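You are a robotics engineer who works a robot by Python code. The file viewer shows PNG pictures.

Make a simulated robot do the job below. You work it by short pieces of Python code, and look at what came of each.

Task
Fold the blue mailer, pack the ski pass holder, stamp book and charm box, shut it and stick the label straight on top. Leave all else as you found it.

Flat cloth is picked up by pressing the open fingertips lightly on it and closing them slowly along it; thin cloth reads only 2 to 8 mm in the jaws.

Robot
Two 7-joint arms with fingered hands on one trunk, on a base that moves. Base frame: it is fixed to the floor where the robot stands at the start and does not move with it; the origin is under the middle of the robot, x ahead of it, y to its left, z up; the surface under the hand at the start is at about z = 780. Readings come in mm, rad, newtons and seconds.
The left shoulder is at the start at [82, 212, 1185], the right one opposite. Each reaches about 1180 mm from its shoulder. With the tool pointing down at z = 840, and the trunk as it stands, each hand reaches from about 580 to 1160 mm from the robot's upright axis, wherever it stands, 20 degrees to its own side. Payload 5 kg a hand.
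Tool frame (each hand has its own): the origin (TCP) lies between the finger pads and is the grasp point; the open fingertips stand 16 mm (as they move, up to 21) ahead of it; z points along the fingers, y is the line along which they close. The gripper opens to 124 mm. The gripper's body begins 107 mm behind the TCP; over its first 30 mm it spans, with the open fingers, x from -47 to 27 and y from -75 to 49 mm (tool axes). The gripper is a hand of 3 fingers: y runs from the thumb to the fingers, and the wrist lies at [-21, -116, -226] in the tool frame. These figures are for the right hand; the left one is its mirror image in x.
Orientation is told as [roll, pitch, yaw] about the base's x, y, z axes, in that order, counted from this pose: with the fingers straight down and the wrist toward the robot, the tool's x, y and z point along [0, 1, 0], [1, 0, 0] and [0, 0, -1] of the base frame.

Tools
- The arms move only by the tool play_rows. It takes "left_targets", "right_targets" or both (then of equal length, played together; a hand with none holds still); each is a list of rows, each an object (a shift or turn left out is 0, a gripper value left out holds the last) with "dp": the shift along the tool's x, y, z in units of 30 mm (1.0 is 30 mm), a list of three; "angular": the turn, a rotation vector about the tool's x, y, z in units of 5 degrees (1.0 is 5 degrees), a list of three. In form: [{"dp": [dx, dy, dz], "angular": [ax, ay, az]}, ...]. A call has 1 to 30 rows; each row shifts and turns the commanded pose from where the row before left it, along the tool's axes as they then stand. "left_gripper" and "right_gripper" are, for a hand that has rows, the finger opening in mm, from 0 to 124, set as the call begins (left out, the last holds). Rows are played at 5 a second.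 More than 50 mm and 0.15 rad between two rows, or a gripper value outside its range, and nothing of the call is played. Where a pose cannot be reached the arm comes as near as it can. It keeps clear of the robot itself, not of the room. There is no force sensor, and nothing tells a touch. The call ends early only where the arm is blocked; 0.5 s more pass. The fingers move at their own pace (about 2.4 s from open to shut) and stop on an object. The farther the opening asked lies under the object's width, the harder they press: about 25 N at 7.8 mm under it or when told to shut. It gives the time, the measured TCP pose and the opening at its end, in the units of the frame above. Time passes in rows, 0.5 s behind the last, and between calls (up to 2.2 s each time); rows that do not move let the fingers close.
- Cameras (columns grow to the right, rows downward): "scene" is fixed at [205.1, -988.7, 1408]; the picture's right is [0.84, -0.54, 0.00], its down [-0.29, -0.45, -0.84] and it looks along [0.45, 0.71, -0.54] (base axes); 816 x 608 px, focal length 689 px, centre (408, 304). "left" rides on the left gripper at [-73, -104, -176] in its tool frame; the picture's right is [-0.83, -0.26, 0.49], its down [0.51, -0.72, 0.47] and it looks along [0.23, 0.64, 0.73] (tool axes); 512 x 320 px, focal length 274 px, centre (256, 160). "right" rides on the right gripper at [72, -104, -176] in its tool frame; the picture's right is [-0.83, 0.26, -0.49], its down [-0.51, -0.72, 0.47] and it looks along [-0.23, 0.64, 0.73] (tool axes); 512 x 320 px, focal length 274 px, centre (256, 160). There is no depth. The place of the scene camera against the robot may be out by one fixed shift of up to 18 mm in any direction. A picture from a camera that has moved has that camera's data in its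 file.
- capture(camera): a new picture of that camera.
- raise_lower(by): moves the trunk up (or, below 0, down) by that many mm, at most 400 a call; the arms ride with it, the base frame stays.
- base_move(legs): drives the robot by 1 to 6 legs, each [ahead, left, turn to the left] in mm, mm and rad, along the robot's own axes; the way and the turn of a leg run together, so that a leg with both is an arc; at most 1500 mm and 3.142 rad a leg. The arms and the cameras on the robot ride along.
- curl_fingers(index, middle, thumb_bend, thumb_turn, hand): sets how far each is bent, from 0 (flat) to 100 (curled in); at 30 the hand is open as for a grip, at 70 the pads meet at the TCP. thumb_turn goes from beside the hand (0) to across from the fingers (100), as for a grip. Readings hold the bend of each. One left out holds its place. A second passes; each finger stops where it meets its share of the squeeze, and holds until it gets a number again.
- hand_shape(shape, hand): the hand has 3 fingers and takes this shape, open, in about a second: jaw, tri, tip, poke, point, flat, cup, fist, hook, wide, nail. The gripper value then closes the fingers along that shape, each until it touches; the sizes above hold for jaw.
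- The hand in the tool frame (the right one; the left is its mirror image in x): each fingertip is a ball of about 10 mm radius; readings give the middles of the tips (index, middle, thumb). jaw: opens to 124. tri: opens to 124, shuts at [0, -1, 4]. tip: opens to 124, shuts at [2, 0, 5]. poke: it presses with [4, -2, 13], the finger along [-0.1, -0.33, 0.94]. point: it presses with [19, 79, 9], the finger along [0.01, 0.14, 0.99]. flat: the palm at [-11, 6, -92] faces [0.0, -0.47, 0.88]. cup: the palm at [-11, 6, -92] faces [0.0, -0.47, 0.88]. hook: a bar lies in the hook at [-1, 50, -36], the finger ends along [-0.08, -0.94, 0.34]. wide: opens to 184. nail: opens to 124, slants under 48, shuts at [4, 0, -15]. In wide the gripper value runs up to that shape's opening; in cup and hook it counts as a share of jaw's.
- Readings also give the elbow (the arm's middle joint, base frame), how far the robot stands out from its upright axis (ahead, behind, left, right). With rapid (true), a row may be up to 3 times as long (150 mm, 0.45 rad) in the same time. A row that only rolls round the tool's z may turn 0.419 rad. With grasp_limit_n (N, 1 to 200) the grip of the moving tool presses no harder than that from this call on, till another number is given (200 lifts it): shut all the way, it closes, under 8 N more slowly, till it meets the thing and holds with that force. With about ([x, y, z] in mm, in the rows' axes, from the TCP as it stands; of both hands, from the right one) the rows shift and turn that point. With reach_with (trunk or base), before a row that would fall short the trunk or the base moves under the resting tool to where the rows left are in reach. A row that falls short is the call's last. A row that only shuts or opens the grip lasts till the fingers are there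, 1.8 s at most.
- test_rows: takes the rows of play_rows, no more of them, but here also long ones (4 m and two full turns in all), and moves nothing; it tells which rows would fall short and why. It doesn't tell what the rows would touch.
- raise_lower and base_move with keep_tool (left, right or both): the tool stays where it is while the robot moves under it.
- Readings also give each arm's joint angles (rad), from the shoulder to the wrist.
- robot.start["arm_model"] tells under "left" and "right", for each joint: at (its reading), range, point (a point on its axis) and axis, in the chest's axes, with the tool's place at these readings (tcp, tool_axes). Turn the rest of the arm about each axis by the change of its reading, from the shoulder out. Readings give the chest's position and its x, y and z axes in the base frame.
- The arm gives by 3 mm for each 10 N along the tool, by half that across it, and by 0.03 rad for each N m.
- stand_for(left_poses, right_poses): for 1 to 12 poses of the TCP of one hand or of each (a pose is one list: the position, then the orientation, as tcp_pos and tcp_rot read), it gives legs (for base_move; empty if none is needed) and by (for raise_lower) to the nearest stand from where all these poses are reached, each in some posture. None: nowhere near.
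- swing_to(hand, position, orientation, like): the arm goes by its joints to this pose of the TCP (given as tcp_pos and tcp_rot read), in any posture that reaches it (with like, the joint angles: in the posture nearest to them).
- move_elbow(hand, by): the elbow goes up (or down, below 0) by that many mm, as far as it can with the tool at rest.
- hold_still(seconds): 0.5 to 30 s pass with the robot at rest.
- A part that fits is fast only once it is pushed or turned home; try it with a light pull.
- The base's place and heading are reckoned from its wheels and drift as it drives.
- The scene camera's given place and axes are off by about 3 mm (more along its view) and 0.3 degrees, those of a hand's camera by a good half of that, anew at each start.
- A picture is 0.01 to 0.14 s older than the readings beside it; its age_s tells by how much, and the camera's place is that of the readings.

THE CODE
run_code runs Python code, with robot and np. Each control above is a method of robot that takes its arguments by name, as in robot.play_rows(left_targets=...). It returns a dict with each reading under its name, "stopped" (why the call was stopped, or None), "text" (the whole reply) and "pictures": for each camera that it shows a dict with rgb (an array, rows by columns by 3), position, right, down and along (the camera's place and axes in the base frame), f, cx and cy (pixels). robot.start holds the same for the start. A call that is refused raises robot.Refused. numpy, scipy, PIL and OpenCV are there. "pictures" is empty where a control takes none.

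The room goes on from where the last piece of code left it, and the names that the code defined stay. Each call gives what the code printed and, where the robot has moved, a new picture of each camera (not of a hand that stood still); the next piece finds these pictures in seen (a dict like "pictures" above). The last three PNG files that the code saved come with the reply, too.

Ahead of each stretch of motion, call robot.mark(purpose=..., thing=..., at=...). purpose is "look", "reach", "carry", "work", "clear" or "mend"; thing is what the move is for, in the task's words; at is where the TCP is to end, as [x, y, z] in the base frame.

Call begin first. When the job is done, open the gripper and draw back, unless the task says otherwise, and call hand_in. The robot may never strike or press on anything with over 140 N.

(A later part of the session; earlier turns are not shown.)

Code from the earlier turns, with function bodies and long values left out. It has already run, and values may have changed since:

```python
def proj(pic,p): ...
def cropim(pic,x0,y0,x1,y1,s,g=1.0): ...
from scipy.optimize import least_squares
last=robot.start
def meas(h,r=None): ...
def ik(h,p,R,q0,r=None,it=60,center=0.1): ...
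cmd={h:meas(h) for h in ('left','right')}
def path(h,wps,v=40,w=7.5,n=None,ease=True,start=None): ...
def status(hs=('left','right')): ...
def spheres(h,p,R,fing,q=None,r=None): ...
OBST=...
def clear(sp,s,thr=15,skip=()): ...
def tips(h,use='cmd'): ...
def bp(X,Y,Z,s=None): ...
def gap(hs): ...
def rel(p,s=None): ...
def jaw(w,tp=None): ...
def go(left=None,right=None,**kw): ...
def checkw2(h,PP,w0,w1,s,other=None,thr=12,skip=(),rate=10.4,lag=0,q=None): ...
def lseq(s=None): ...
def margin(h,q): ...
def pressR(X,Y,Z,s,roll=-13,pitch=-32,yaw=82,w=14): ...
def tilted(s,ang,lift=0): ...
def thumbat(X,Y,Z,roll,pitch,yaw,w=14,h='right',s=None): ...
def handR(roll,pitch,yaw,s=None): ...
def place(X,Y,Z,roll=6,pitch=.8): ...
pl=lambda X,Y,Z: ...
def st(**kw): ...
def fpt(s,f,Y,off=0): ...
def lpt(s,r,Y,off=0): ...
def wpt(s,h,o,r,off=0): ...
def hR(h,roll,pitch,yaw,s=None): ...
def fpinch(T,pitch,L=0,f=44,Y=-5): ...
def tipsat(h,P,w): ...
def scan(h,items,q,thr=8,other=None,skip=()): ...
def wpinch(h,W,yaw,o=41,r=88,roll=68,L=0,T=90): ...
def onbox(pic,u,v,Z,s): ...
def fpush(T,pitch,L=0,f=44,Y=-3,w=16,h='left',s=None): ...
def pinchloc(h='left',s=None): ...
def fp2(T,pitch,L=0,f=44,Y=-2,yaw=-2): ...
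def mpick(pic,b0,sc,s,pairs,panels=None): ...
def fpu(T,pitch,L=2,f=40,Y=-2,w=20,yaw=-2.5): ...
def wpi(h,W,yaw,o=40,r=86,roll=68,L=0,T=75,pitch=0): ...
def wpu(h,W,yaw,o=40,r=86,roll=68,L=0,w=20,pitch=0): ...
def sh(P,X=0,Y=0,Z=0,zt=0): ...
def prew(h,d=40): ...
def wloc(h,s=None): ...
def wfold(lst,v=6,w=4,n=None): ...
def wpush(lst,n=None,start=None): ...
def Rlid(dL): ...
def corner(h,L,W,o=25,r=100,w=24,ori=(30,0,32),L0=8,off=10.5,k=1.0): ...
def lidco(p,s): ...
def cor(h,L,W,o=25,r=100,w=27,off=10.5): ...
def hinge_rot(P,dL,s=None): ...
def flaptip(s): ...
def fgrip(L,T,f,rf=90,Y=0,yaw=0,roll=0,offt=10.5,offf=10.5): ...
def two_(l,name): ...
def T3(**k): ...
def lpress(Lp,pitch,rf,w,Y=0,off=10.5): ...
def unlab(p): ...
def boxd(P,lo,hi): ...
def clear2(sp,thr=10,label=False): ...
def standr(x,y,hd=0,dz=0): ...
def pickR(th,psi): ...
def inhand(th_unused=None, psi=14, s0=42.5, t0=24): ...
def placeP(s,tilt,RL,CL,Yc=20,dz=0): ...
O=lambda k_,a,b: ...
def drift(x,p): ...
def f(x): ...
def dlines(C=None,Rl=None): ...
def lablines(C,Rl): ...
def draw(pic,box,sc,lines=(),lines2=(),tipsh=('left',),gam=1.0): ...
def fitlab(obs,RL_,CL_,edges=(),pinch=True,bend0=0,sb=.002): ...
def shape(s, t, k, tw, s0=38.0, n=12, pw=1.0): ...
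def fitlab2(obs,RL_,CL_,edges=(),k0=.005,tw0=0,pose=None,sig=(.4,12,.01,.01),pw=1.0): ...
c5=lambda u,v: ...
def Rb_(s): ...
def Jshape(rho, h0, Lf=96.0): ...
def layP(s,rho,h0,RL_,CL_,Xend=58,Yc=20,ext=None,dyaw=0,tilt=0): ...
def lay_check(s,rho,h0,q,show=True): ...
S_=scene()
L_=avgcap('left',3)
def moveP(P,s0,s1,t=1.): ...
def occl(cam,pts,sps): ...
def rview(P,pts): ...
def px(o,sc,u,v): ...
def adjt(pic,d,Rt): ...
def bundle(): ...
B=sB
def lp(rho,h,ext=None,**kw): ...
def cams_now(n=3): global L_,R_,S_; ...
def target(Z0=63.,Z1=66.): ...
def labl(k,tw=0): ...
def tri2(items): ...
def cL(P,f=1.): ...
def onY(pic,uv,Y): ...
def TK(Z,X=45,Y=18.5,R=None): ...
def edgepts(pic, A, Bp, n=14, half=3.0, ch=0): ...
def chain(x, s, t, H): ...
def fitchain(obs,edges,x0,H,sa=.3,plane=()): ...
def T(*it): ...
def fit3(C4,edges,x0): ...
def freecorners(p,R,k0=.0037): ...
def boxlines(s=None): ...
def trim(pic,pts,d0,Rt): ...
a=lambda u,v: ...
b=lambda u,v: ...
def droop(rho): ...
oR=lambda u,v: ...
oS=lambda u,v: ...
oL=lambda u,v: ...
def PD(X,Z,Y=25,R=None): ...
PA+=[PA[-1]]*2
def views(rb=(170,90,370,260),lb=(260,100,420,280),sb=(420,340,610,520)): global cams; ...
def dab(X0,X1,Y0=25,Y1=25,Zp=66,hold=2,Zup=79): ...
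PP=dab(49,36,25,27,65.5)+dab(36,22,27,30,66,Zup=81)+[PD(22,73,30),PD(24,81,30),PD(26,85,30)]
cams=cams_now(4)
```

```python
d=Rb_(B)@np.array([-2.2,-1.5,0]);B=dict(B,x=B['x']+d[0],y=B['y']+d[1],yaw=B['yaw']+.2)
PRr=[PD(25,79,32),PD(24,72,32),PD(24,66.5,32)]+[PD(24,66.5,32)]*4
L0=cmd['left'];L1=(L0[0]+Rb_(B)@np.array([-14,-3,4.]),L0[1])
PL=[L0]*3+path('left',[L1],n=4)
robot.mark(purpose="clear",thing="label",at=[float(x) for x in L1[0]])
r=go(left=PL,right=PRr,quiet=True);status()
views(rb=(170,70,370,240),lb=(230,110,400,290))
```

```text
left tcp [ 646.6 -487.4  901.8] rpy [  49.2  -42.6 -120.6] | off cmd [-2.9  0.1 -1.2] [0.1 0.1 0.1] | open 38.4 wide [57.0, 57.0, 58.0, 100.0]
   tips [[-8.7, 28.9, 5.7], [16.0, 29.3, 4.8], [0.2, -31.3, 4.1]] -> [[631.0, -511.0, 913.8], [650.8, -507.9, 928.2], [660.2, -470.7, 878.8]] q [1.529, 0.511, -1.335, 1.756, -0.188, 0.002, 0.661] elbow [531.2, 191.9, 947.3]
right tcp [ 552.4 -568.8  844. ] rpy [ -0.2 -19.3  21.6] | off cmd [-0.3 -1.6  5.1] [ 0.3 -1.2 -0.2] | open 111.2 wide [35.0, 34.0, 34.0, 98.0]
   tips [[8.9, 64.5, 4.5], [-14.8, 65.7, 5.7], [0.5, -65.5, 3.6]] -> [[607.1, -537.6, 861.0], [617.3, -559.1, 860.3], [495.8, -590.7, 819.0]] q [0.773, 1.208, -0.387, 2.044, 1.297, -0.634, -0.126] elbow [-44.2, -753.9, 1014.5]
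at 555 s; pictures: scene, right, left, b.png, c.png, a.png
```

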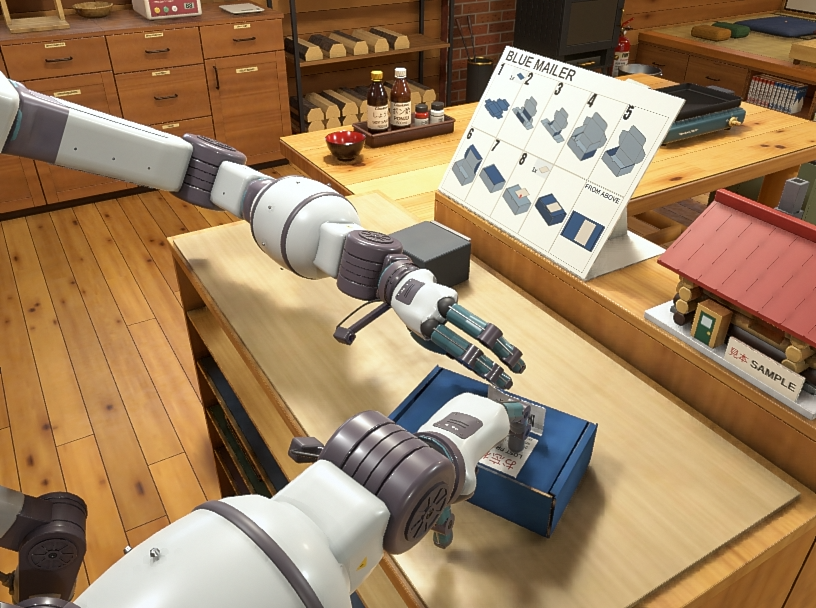

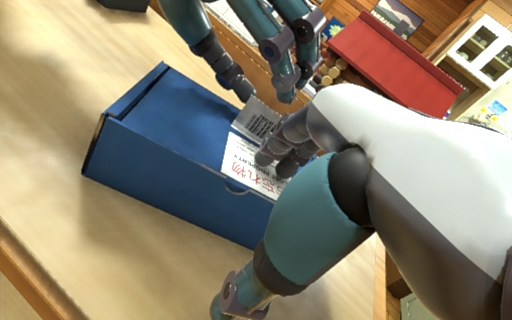

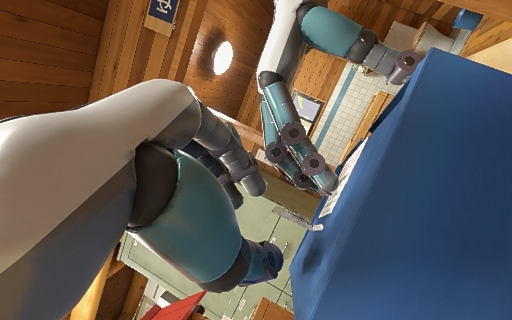

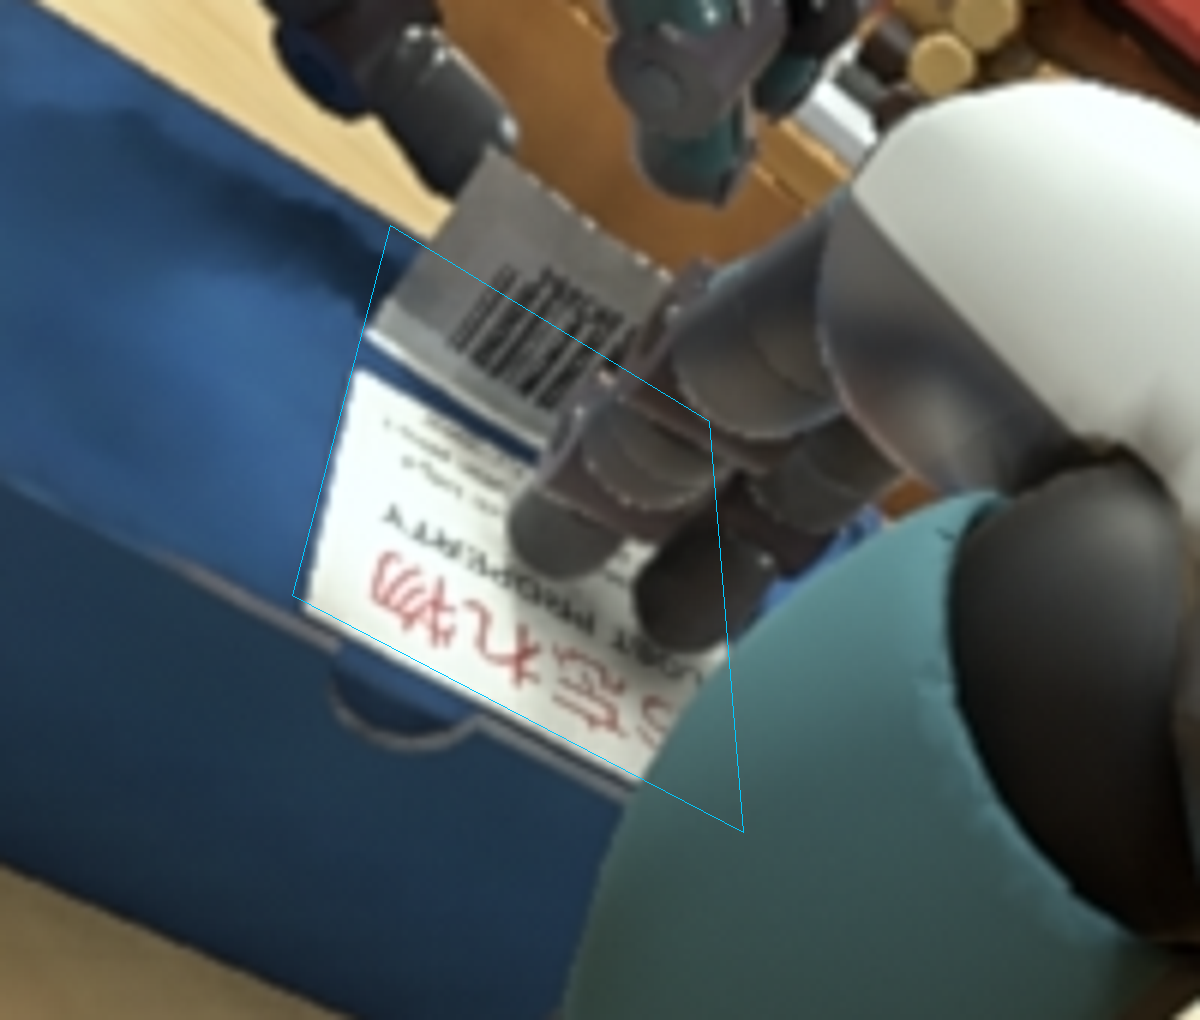

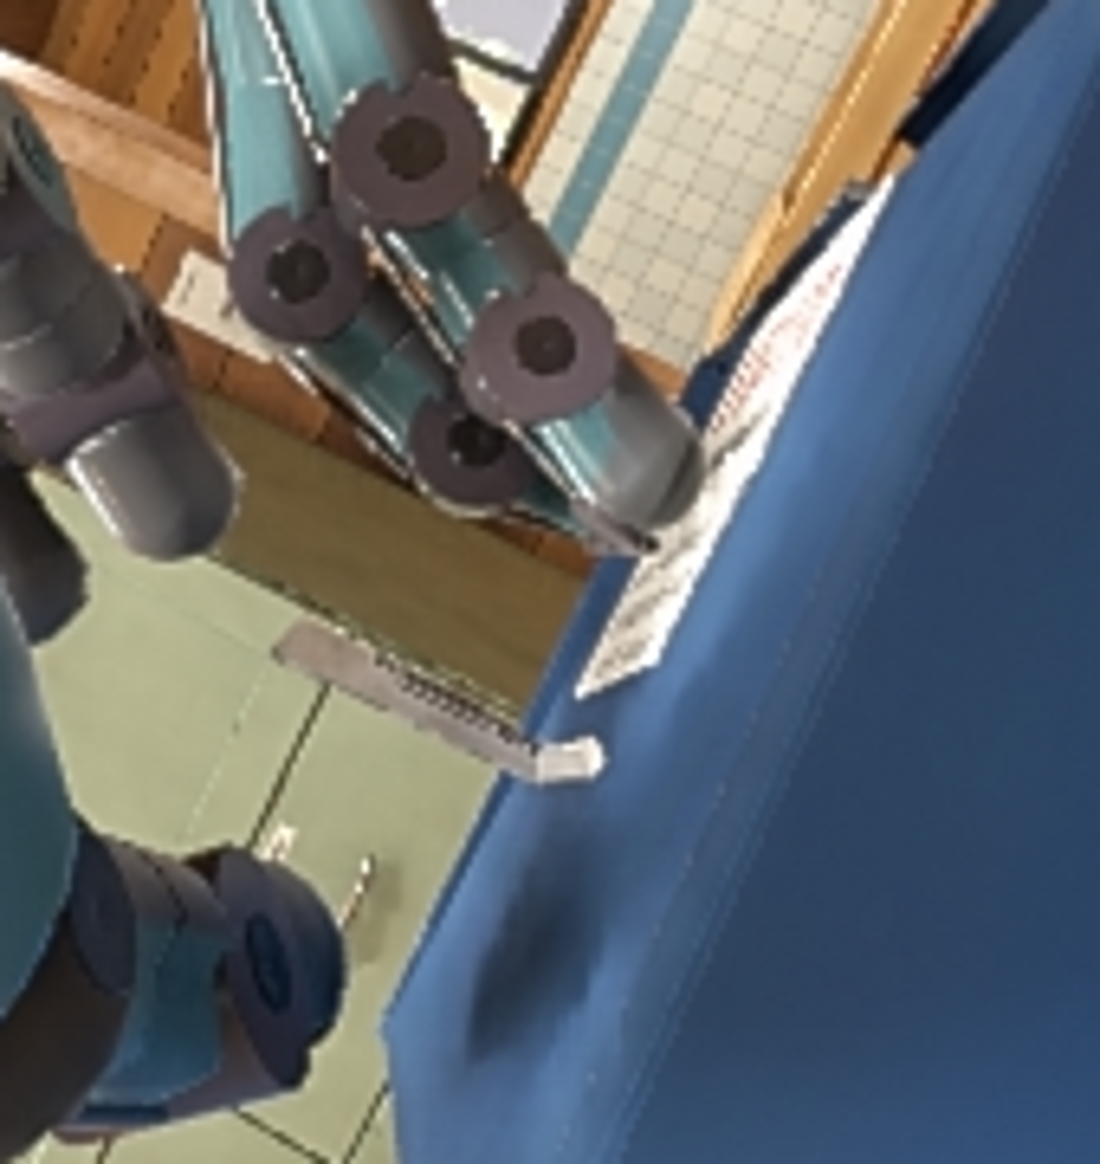

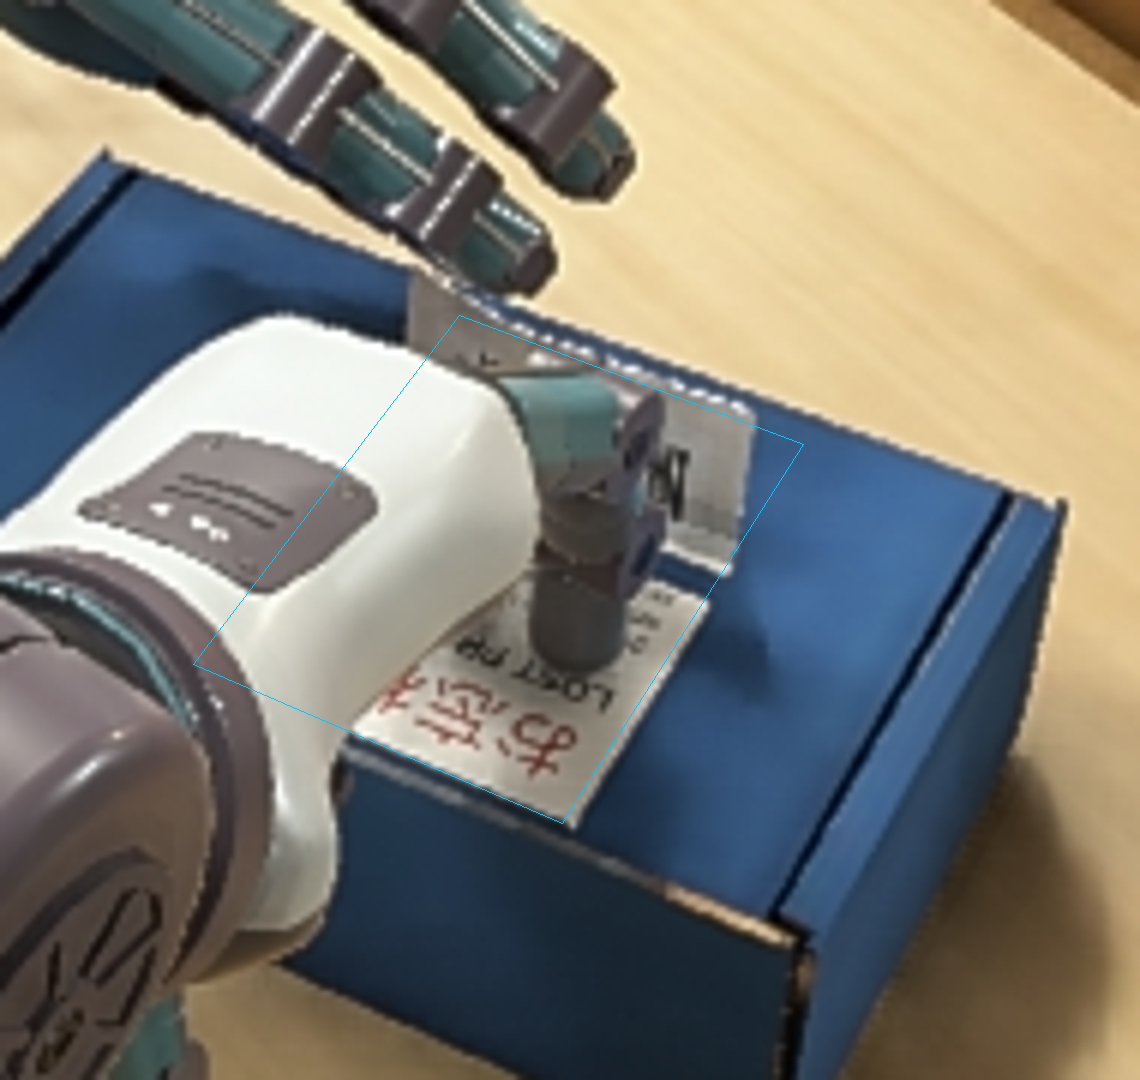

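```python
oR=lambda u,v:px((170,70),6,u,v);oS=lambda u,v:px((420,340),6,u,v);oL=lambda u,v:px((230,110),1100/170,u,v);cR,cS,cLf=cams['R'],cams['S'],cams['L']
print('right edge',[onbox(cS,*oS(*e),Z,B).round(1).tolist() for e,Z in[((572,826),62),((712,602),63.7),((733,577),64)]])
print('left edge',[onbox(cR,*oR(*e),Z,B).round(1).tolist() for e,Z in[((304,607),62),((356,370),63.7),((366,333),64)]])
print('FL',T((cR,oR(490,150)),(cS,oS(412,270))),T((cS,oS(412,270)),(cLf,oL(272,657))));print('FR',T((cS,oS(757,410)),(cLf,oL(305,618))))
print('L cam left edge',[onY(cLf,oL(*e),-16).round(1).tolist() for e in[(893,180),(660,662),(607,760),(595,778),(540,783),(272,657)]])
cropim(S_,505,395,560,455,20).save('a.png');cropim(L_,265,195,340,245,16).save('c.png')
```

```text
right edge [[57.9, 60.0, 62.0], [-7.9, 59.5, 63.7], [-16.2, 60.4, 64.0]]
left edge [[59.6, -16.4, 62.0], [-3.2, -17.6, 63.7], [-16.2, -17.5, 64.0]]
FL (array([-26.2, -16.1, 100.1]), [np.float64(0.2), np.float64(0.2)]) (array([-26.1, -16. , 101.3]), [np.float64(0.5), np.float64(0.8)])
FR (array([-15.6,  60.4, 105.8]), [np.float64(0.7), np.float64(0.8)])
L cam left edge [[56.1, -16.0, 61.7], [-7.4, -16.0, 63.2], [-19.7, -16.0, 64.0], [-22.0, -16.0, 64.4], [-25.3, -16.0, 69.4], [-26.5, -16.0, 101.8]]
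at 555 s; pictures: a.png, c.png
```

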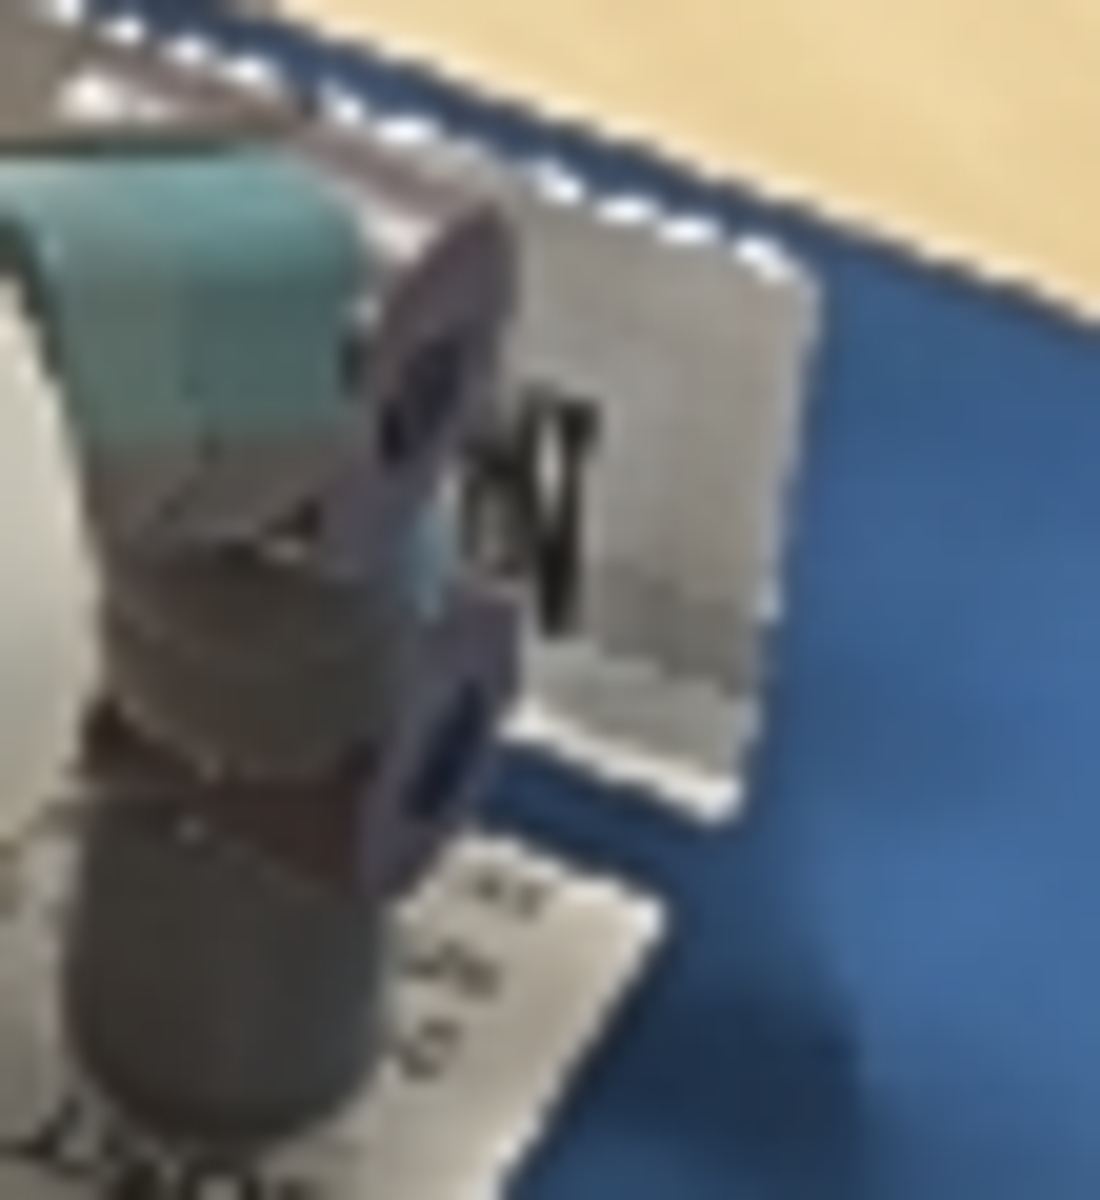

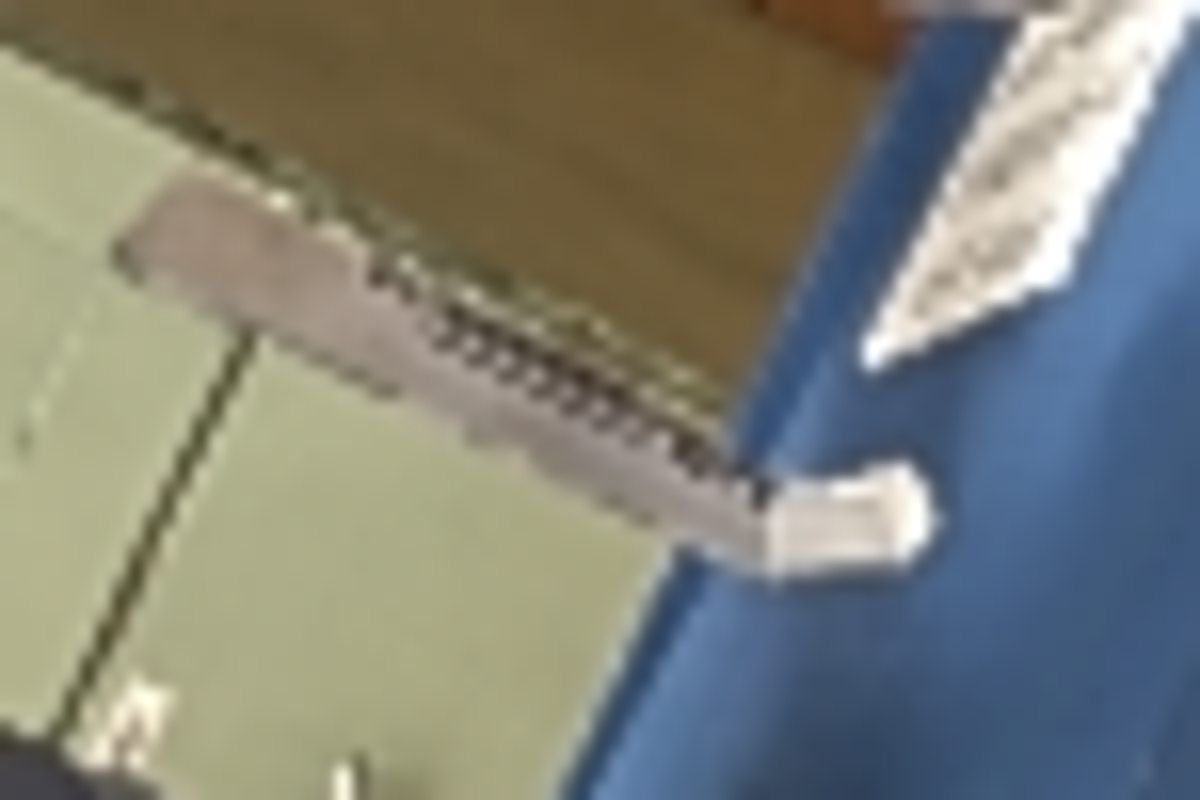

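```python
L0=cmd['left'];Rb=Rb_(B)
PL=path('left',[(L0[0]+Rb@np.array([-10,-25,14.]),L0[1]),(L0[0]+Rb@np.array([-14,-85,30.]),L0[1])],v=24,w=5)
PRr=[PD(24,70,32),PD(23,76,31)]+path('right',[PD(14,86,27),PD(-6,92,23),PD(-24,89,22),PD(-34,82,22),PD(-36,77,22)],v=10,w=4,start=PD(23,76,31),ease=False)+[PD(-36,72,22)]+[PD(-36,68.5,22)]*3
qL=np.array(last['left_joint angles']);qR=np.array(last['right_joint angles'])
bad=False
for i,Pr in enumerate(PRr):
    p,R=PL[min(i,len(PL)-1)];qL,e=ik('left',p,R,qL,center=.02,it=25);sp=spheres('left',p,R,jaw(40),qL);qR,e2=ik('right',*Pr,qR,center=.02,it=30);spr=spheres('right',*Pr,jaw(110),qR)
    cr={k:v for k,v in clear(spr,B,10,skip=tuple(OBST)).items() if k[0] not in('index','middle')};g=gap([sp,spr])[0]
    print(i,round(e,1),round(e2,1),clear2(sp,25),clear2(spr,20),cr,g,rel(Pr[0]+Pr[1]@[0,-65.5,3.6]).round(0))
```

```text
0 0.0 0.0 {} {} {} 33.6 [148.  19.  31.]
1 0.0 0.0 {} {} {} 48.4 [147.  18.  37.]
2 0.0 0.0 {} {} {} 59.5 [142.  16.  44.]
3 0.0 0.0 {} {} {} 71.1 [135.  13.  49.]
4 0.0 0.0 {} {} {} 74.2 [126.  12.  52.]
5 0.0 0.0 {} {} {} 69.6 [118.  10.  53.]
6 0.0 0.0 {} {} {} 66.0 [109.  10.  52.]
7 0.0 0.0 {} {} {} 63.2 [100.   9.  50.]
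8 0.0 0.0 {} {} {} 60.4 [92.  9. 46.]
9 0.0 0.0 {} {} {} 59.1 [88.  9. 38.]
10 0.0 0.0 {} {} {} 59.9 [88.  9. 33.]
11 0.0 0.0 {} {} {} 60.5 [88.  9. 30.]
12 0.0 0.0 {} {} {} 60.5 [88.  9. 30.]
13 0.0 0.0 {} {} {} 60.5 [88.  9. 30.]
at 555 s; pictures: none, as the robot has not moved
```

```python
PRr2=PRr+[PD(-36,75,22),PD(-34,84,23),PD(-32,88,24)]
robot.mark(purpose="work",thing="label",at=[float(x) for x in PRr[-1][0]])
r=go(left=PL,right=PRr2,quiet=True);status()
views(rb=(140,90,340,280),lb=(240,110,410,280))
```

```text
left tcp [ 624.4 -405.7  933.1] rpy [  49.1  -42.6 -120.7] | off cmd [-0.5 -0.7  0.1] [0.1 0.2 0. ] | open 38.4 wide [57.0, 57.0, 58.0, 100.0]
   tips [[-8.7, 28.9, 5.7], [16.0, 29.3, 4.8], [0.2, -31.3, 4.1]] -> [[608.8, -429.3, 945.1], [628.6, -426.2, 959.5], [638.0, -389.0, 910.0]] q [1.532, 0.7, -1.328, 1.962, -0.155, -0.021, 0.675] elbow [516.7, 279.2, 979.0]
right tcp [ 599.4 -535.9  861.7] rpy [  0.1 -17.9  21.6] | off cmd [-0.2 -0.4  1.3] [ 0.1  0.1 -0.1] | open 111.8 wide [35.0, 34.0, 34.0, 98.0]
   tips [[7.7, 64.7, 5.3], [-14.8, 65.7, 5.7], [0.5, -65.5, 3.6]] -> [[655.3, -505.5, 876.6], [664.6, -526.0, 876.5], [542.3, -558.0, 838.1]] q [0.951, 1.059, -0.457, 2.014, 1.185, -0.808, -0.047] elbow [18.8, -735.9, 968.8]
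at 559 s; pictures: scene, right, left, b.png, c.png, a.png
```

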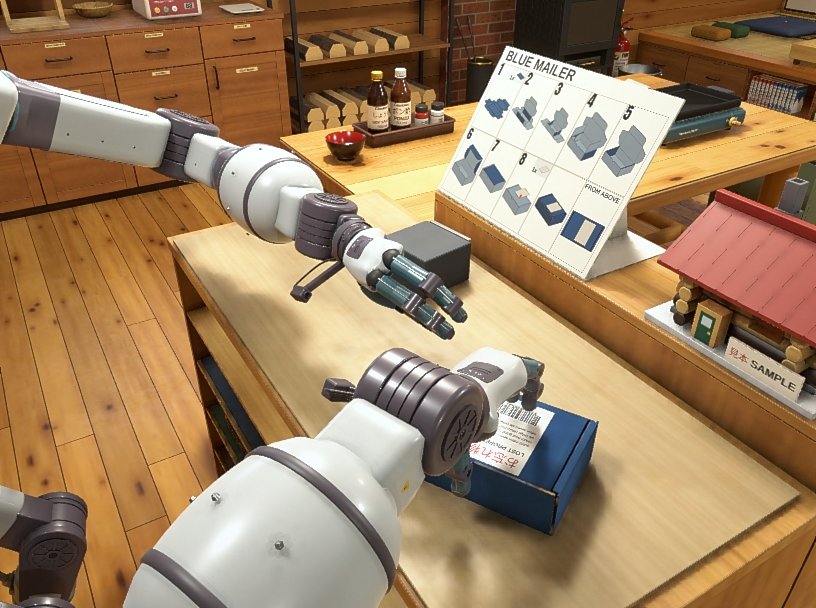

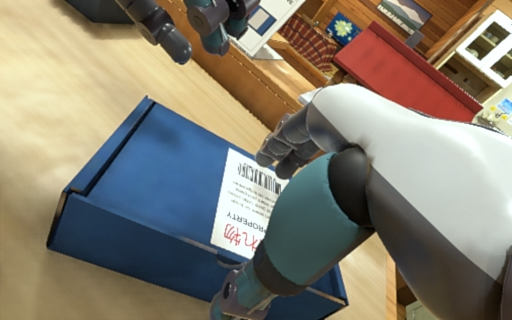

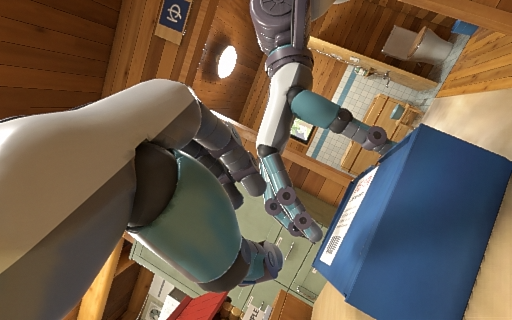

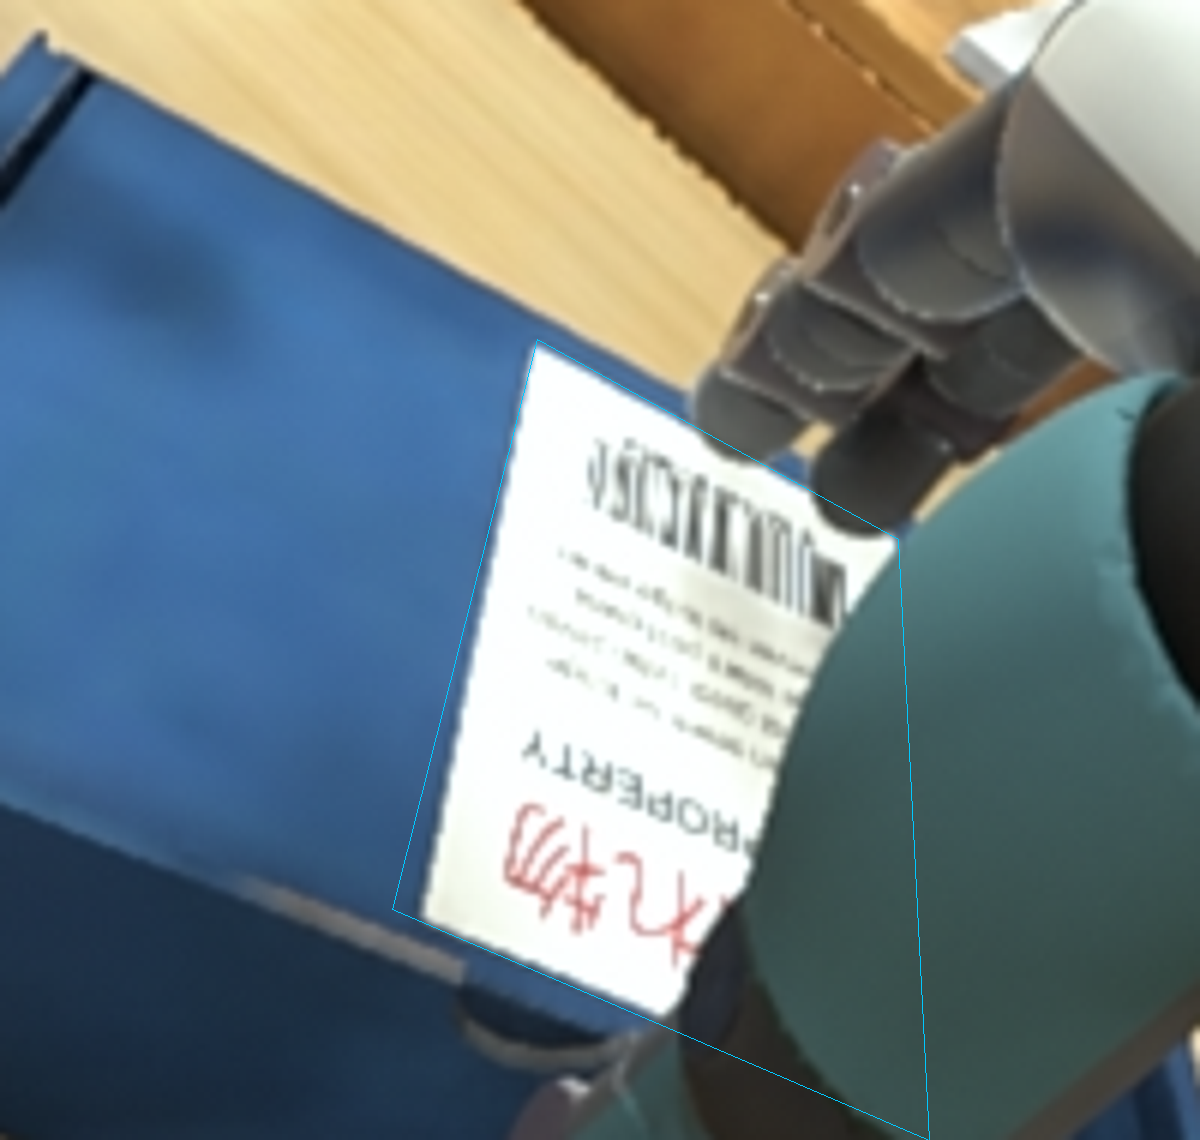

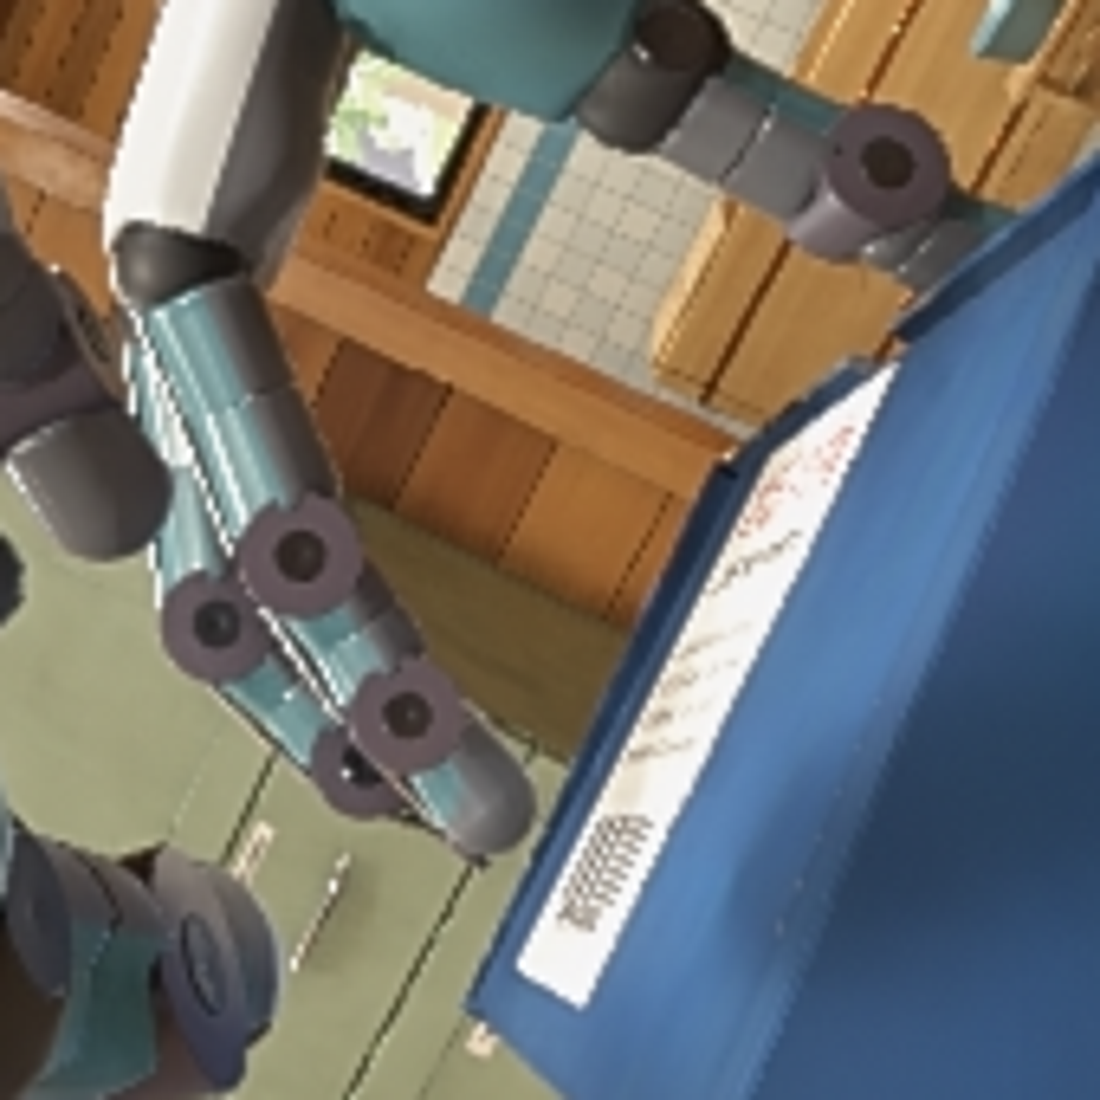

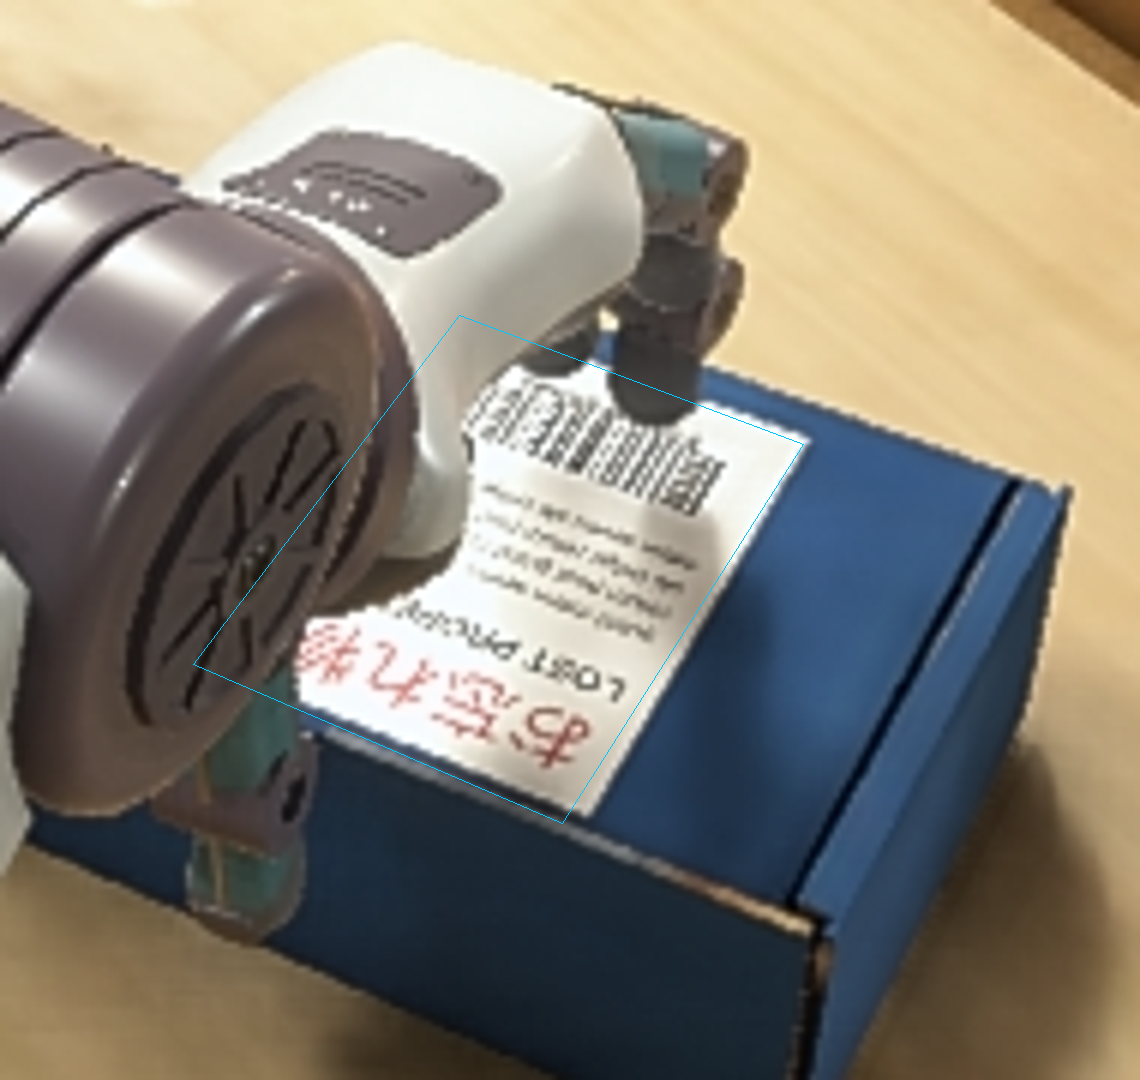

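```python
oR=lambda u,v:px((140,90),6,u,v);oS=lambda u,v:px((420,340),6,u,v);cR,cS,cLf=cams['R'],cams['S'],cams['L']
pts=[(cS,(-67.3,109.4,65.6),oS(1073,487)),(cS,(-64.5,99,65.5),oS(1022,481)),(cS,(65.5,104.3,64.7),oS(812,933)),(cS,(-67.3,-109.4,65.6),oS(104,147)),
     (cR,(-67.3,-109.4,65.6),oR(42,33)),(cR,(-64.5,-99,65.5),oR(96,73)),(cR,(65.5,-11,64.7),oR(463,979)),(cR,(65.5,11,64.7),oR(634,1048))]
def fitB(pts):
    f=lambda x:np.concatenate([(proj(c,bp(*P,dict(B,x=x[0],y=x[1],yaw=x[2])))-uv) for c,P,uv in pts])
    so=least_squares(f,[B['x'],B['y'],B['yaw']],loss='soft_l1');print(so.x.round(1),so.fun.round(1));return dict(B,x=so.x[0],y=so.x[1],yaw=so.x[2])
print(B['x'],B['y'],B['yaw']);B=fitB(pts)
print('NL',onbox(cR,*oR(423,916),62,B).round(1),'FL',onbox(cR,*oR(535,345),65.4,B).round(1),'NR',onbox(cS,*oS(587,817),62,B).round(1),'FR',onbox(cS,*oS(813,440),65.4,B).round(1))
fm2=np.array([-3.4,74.3,2.5]);Rp=handR(0,-14,-2)
zl=lambda X:73.9-X*.031
def dabs(seq,start,depth=5.5):
    out=[];X0,Y0=start
    for X,Y in seq:
        out+=[PD(X0*.6+X*.4,zl(X0)+7,Y0*.6+Y*.4),PD(X0*.05+X*.95,zl(X)+5,Y0*.05+Y*.95),PD(X,zl(X)-1.5,Y),PD(X,zl(X)-depth,Y),PD(X,zl(X)-depth,Y),PD(X,zl(X)+1,Y)];X0,Y0=X,Y
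    return out
seq1=[(-46,38),(-46,4),(-23,4),(-23,38)];seq2=[(0,38),(0,4),(24,4),(47,4),(47,38),(24,38)]
P1=path('right',[PD(-42,88,31)],n=3,ease=False)+dabs(seq1,(-44,35))
P2=dabs(seq2,seq1[-1])
qR=np.array(last['right_joint angles']);spl=spheres('left',*meas('left'),jaw(40),np.array(last['left_joint angles']))
for i,Pr in enumerate(P1+P2):
    qR,e2=ik('right',*Pr,qR,center=.02,it=30);spr=spheres('right',*Pr,jaw(130),qR)
    cr={k:v for k,v in clear(spr,B,14,skip=tuple(OBST)).items() if k[0] not in('index','middle')};g=gap([spl,spr])[0];c2=clear2(spr,16)
    if cr or c2 or g<25 or e2>1:print(i,round(e2,1),c2,cr,g)
print(len(P1),len(P2))
```

```text
620.4717781144604 -507.7347883305844 -154.09356940489553
[ 622.1 -507.9 -152.8] [-0.7  1.6 -1.4  1.  -0.6  0.1 -1.   1.  -0.1 -0.1  0.3  0.2  1.2 -0.7  0.7 -1. ]
NL [ 58.4 -16.8  62. ] FL [-55.2 -17.9  65.4] NR [57.3 59.3 62. ] FR [-57.6  59.8  65.4]
27 36
at 559 s; pictures: none, as the robot has not moved
```

```python
robot.mark(purpose="work",thing="label",at=[float(x) for x in P1[-2][0]])
r=go(right=P1[:-1],rg=130,quiet=True);status(['right'])
print([rel(t).round(1) for t in tips('right','meas')],rel(cmd['right'][0]+cmd['right'][1]@fm2).round(1))
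views(rb=(140,90,340,280),lb=(240,110,410,280))
```

```text
right tcp [ 593.7 -559.2  845.9] rpy [ -0.2 -15.   25.3] | off cmd [ 1.  -0.1  4.6] [ 0.3 -1.   0. ] | open 132.7 wide [30.0, 28.0, 38.0, 97.0]
   tips [[9.5, 73.7, 2.2], [-14.7, 76.0, 3.3], [-0.5, -74.5, -0.1]] -> [[654.5, -519.9, 862.8], [667.1, -540.7, 862.4], [528.8, -590.4, 826.7]] q [0.967, 1.082, -0.482, 1.946, 1.316, -0.827, -0.209] elbow [15.9, -739.2, 979.7]
[array([-23.3,  25.6,  75.1]), array([-25. ,  49.8,  74.7]), array([120.7,  30.7,  39. ])] [-23.   38.   69.1]
at 564 s; pictures: scene, right, b.png, c.png, a.png
```

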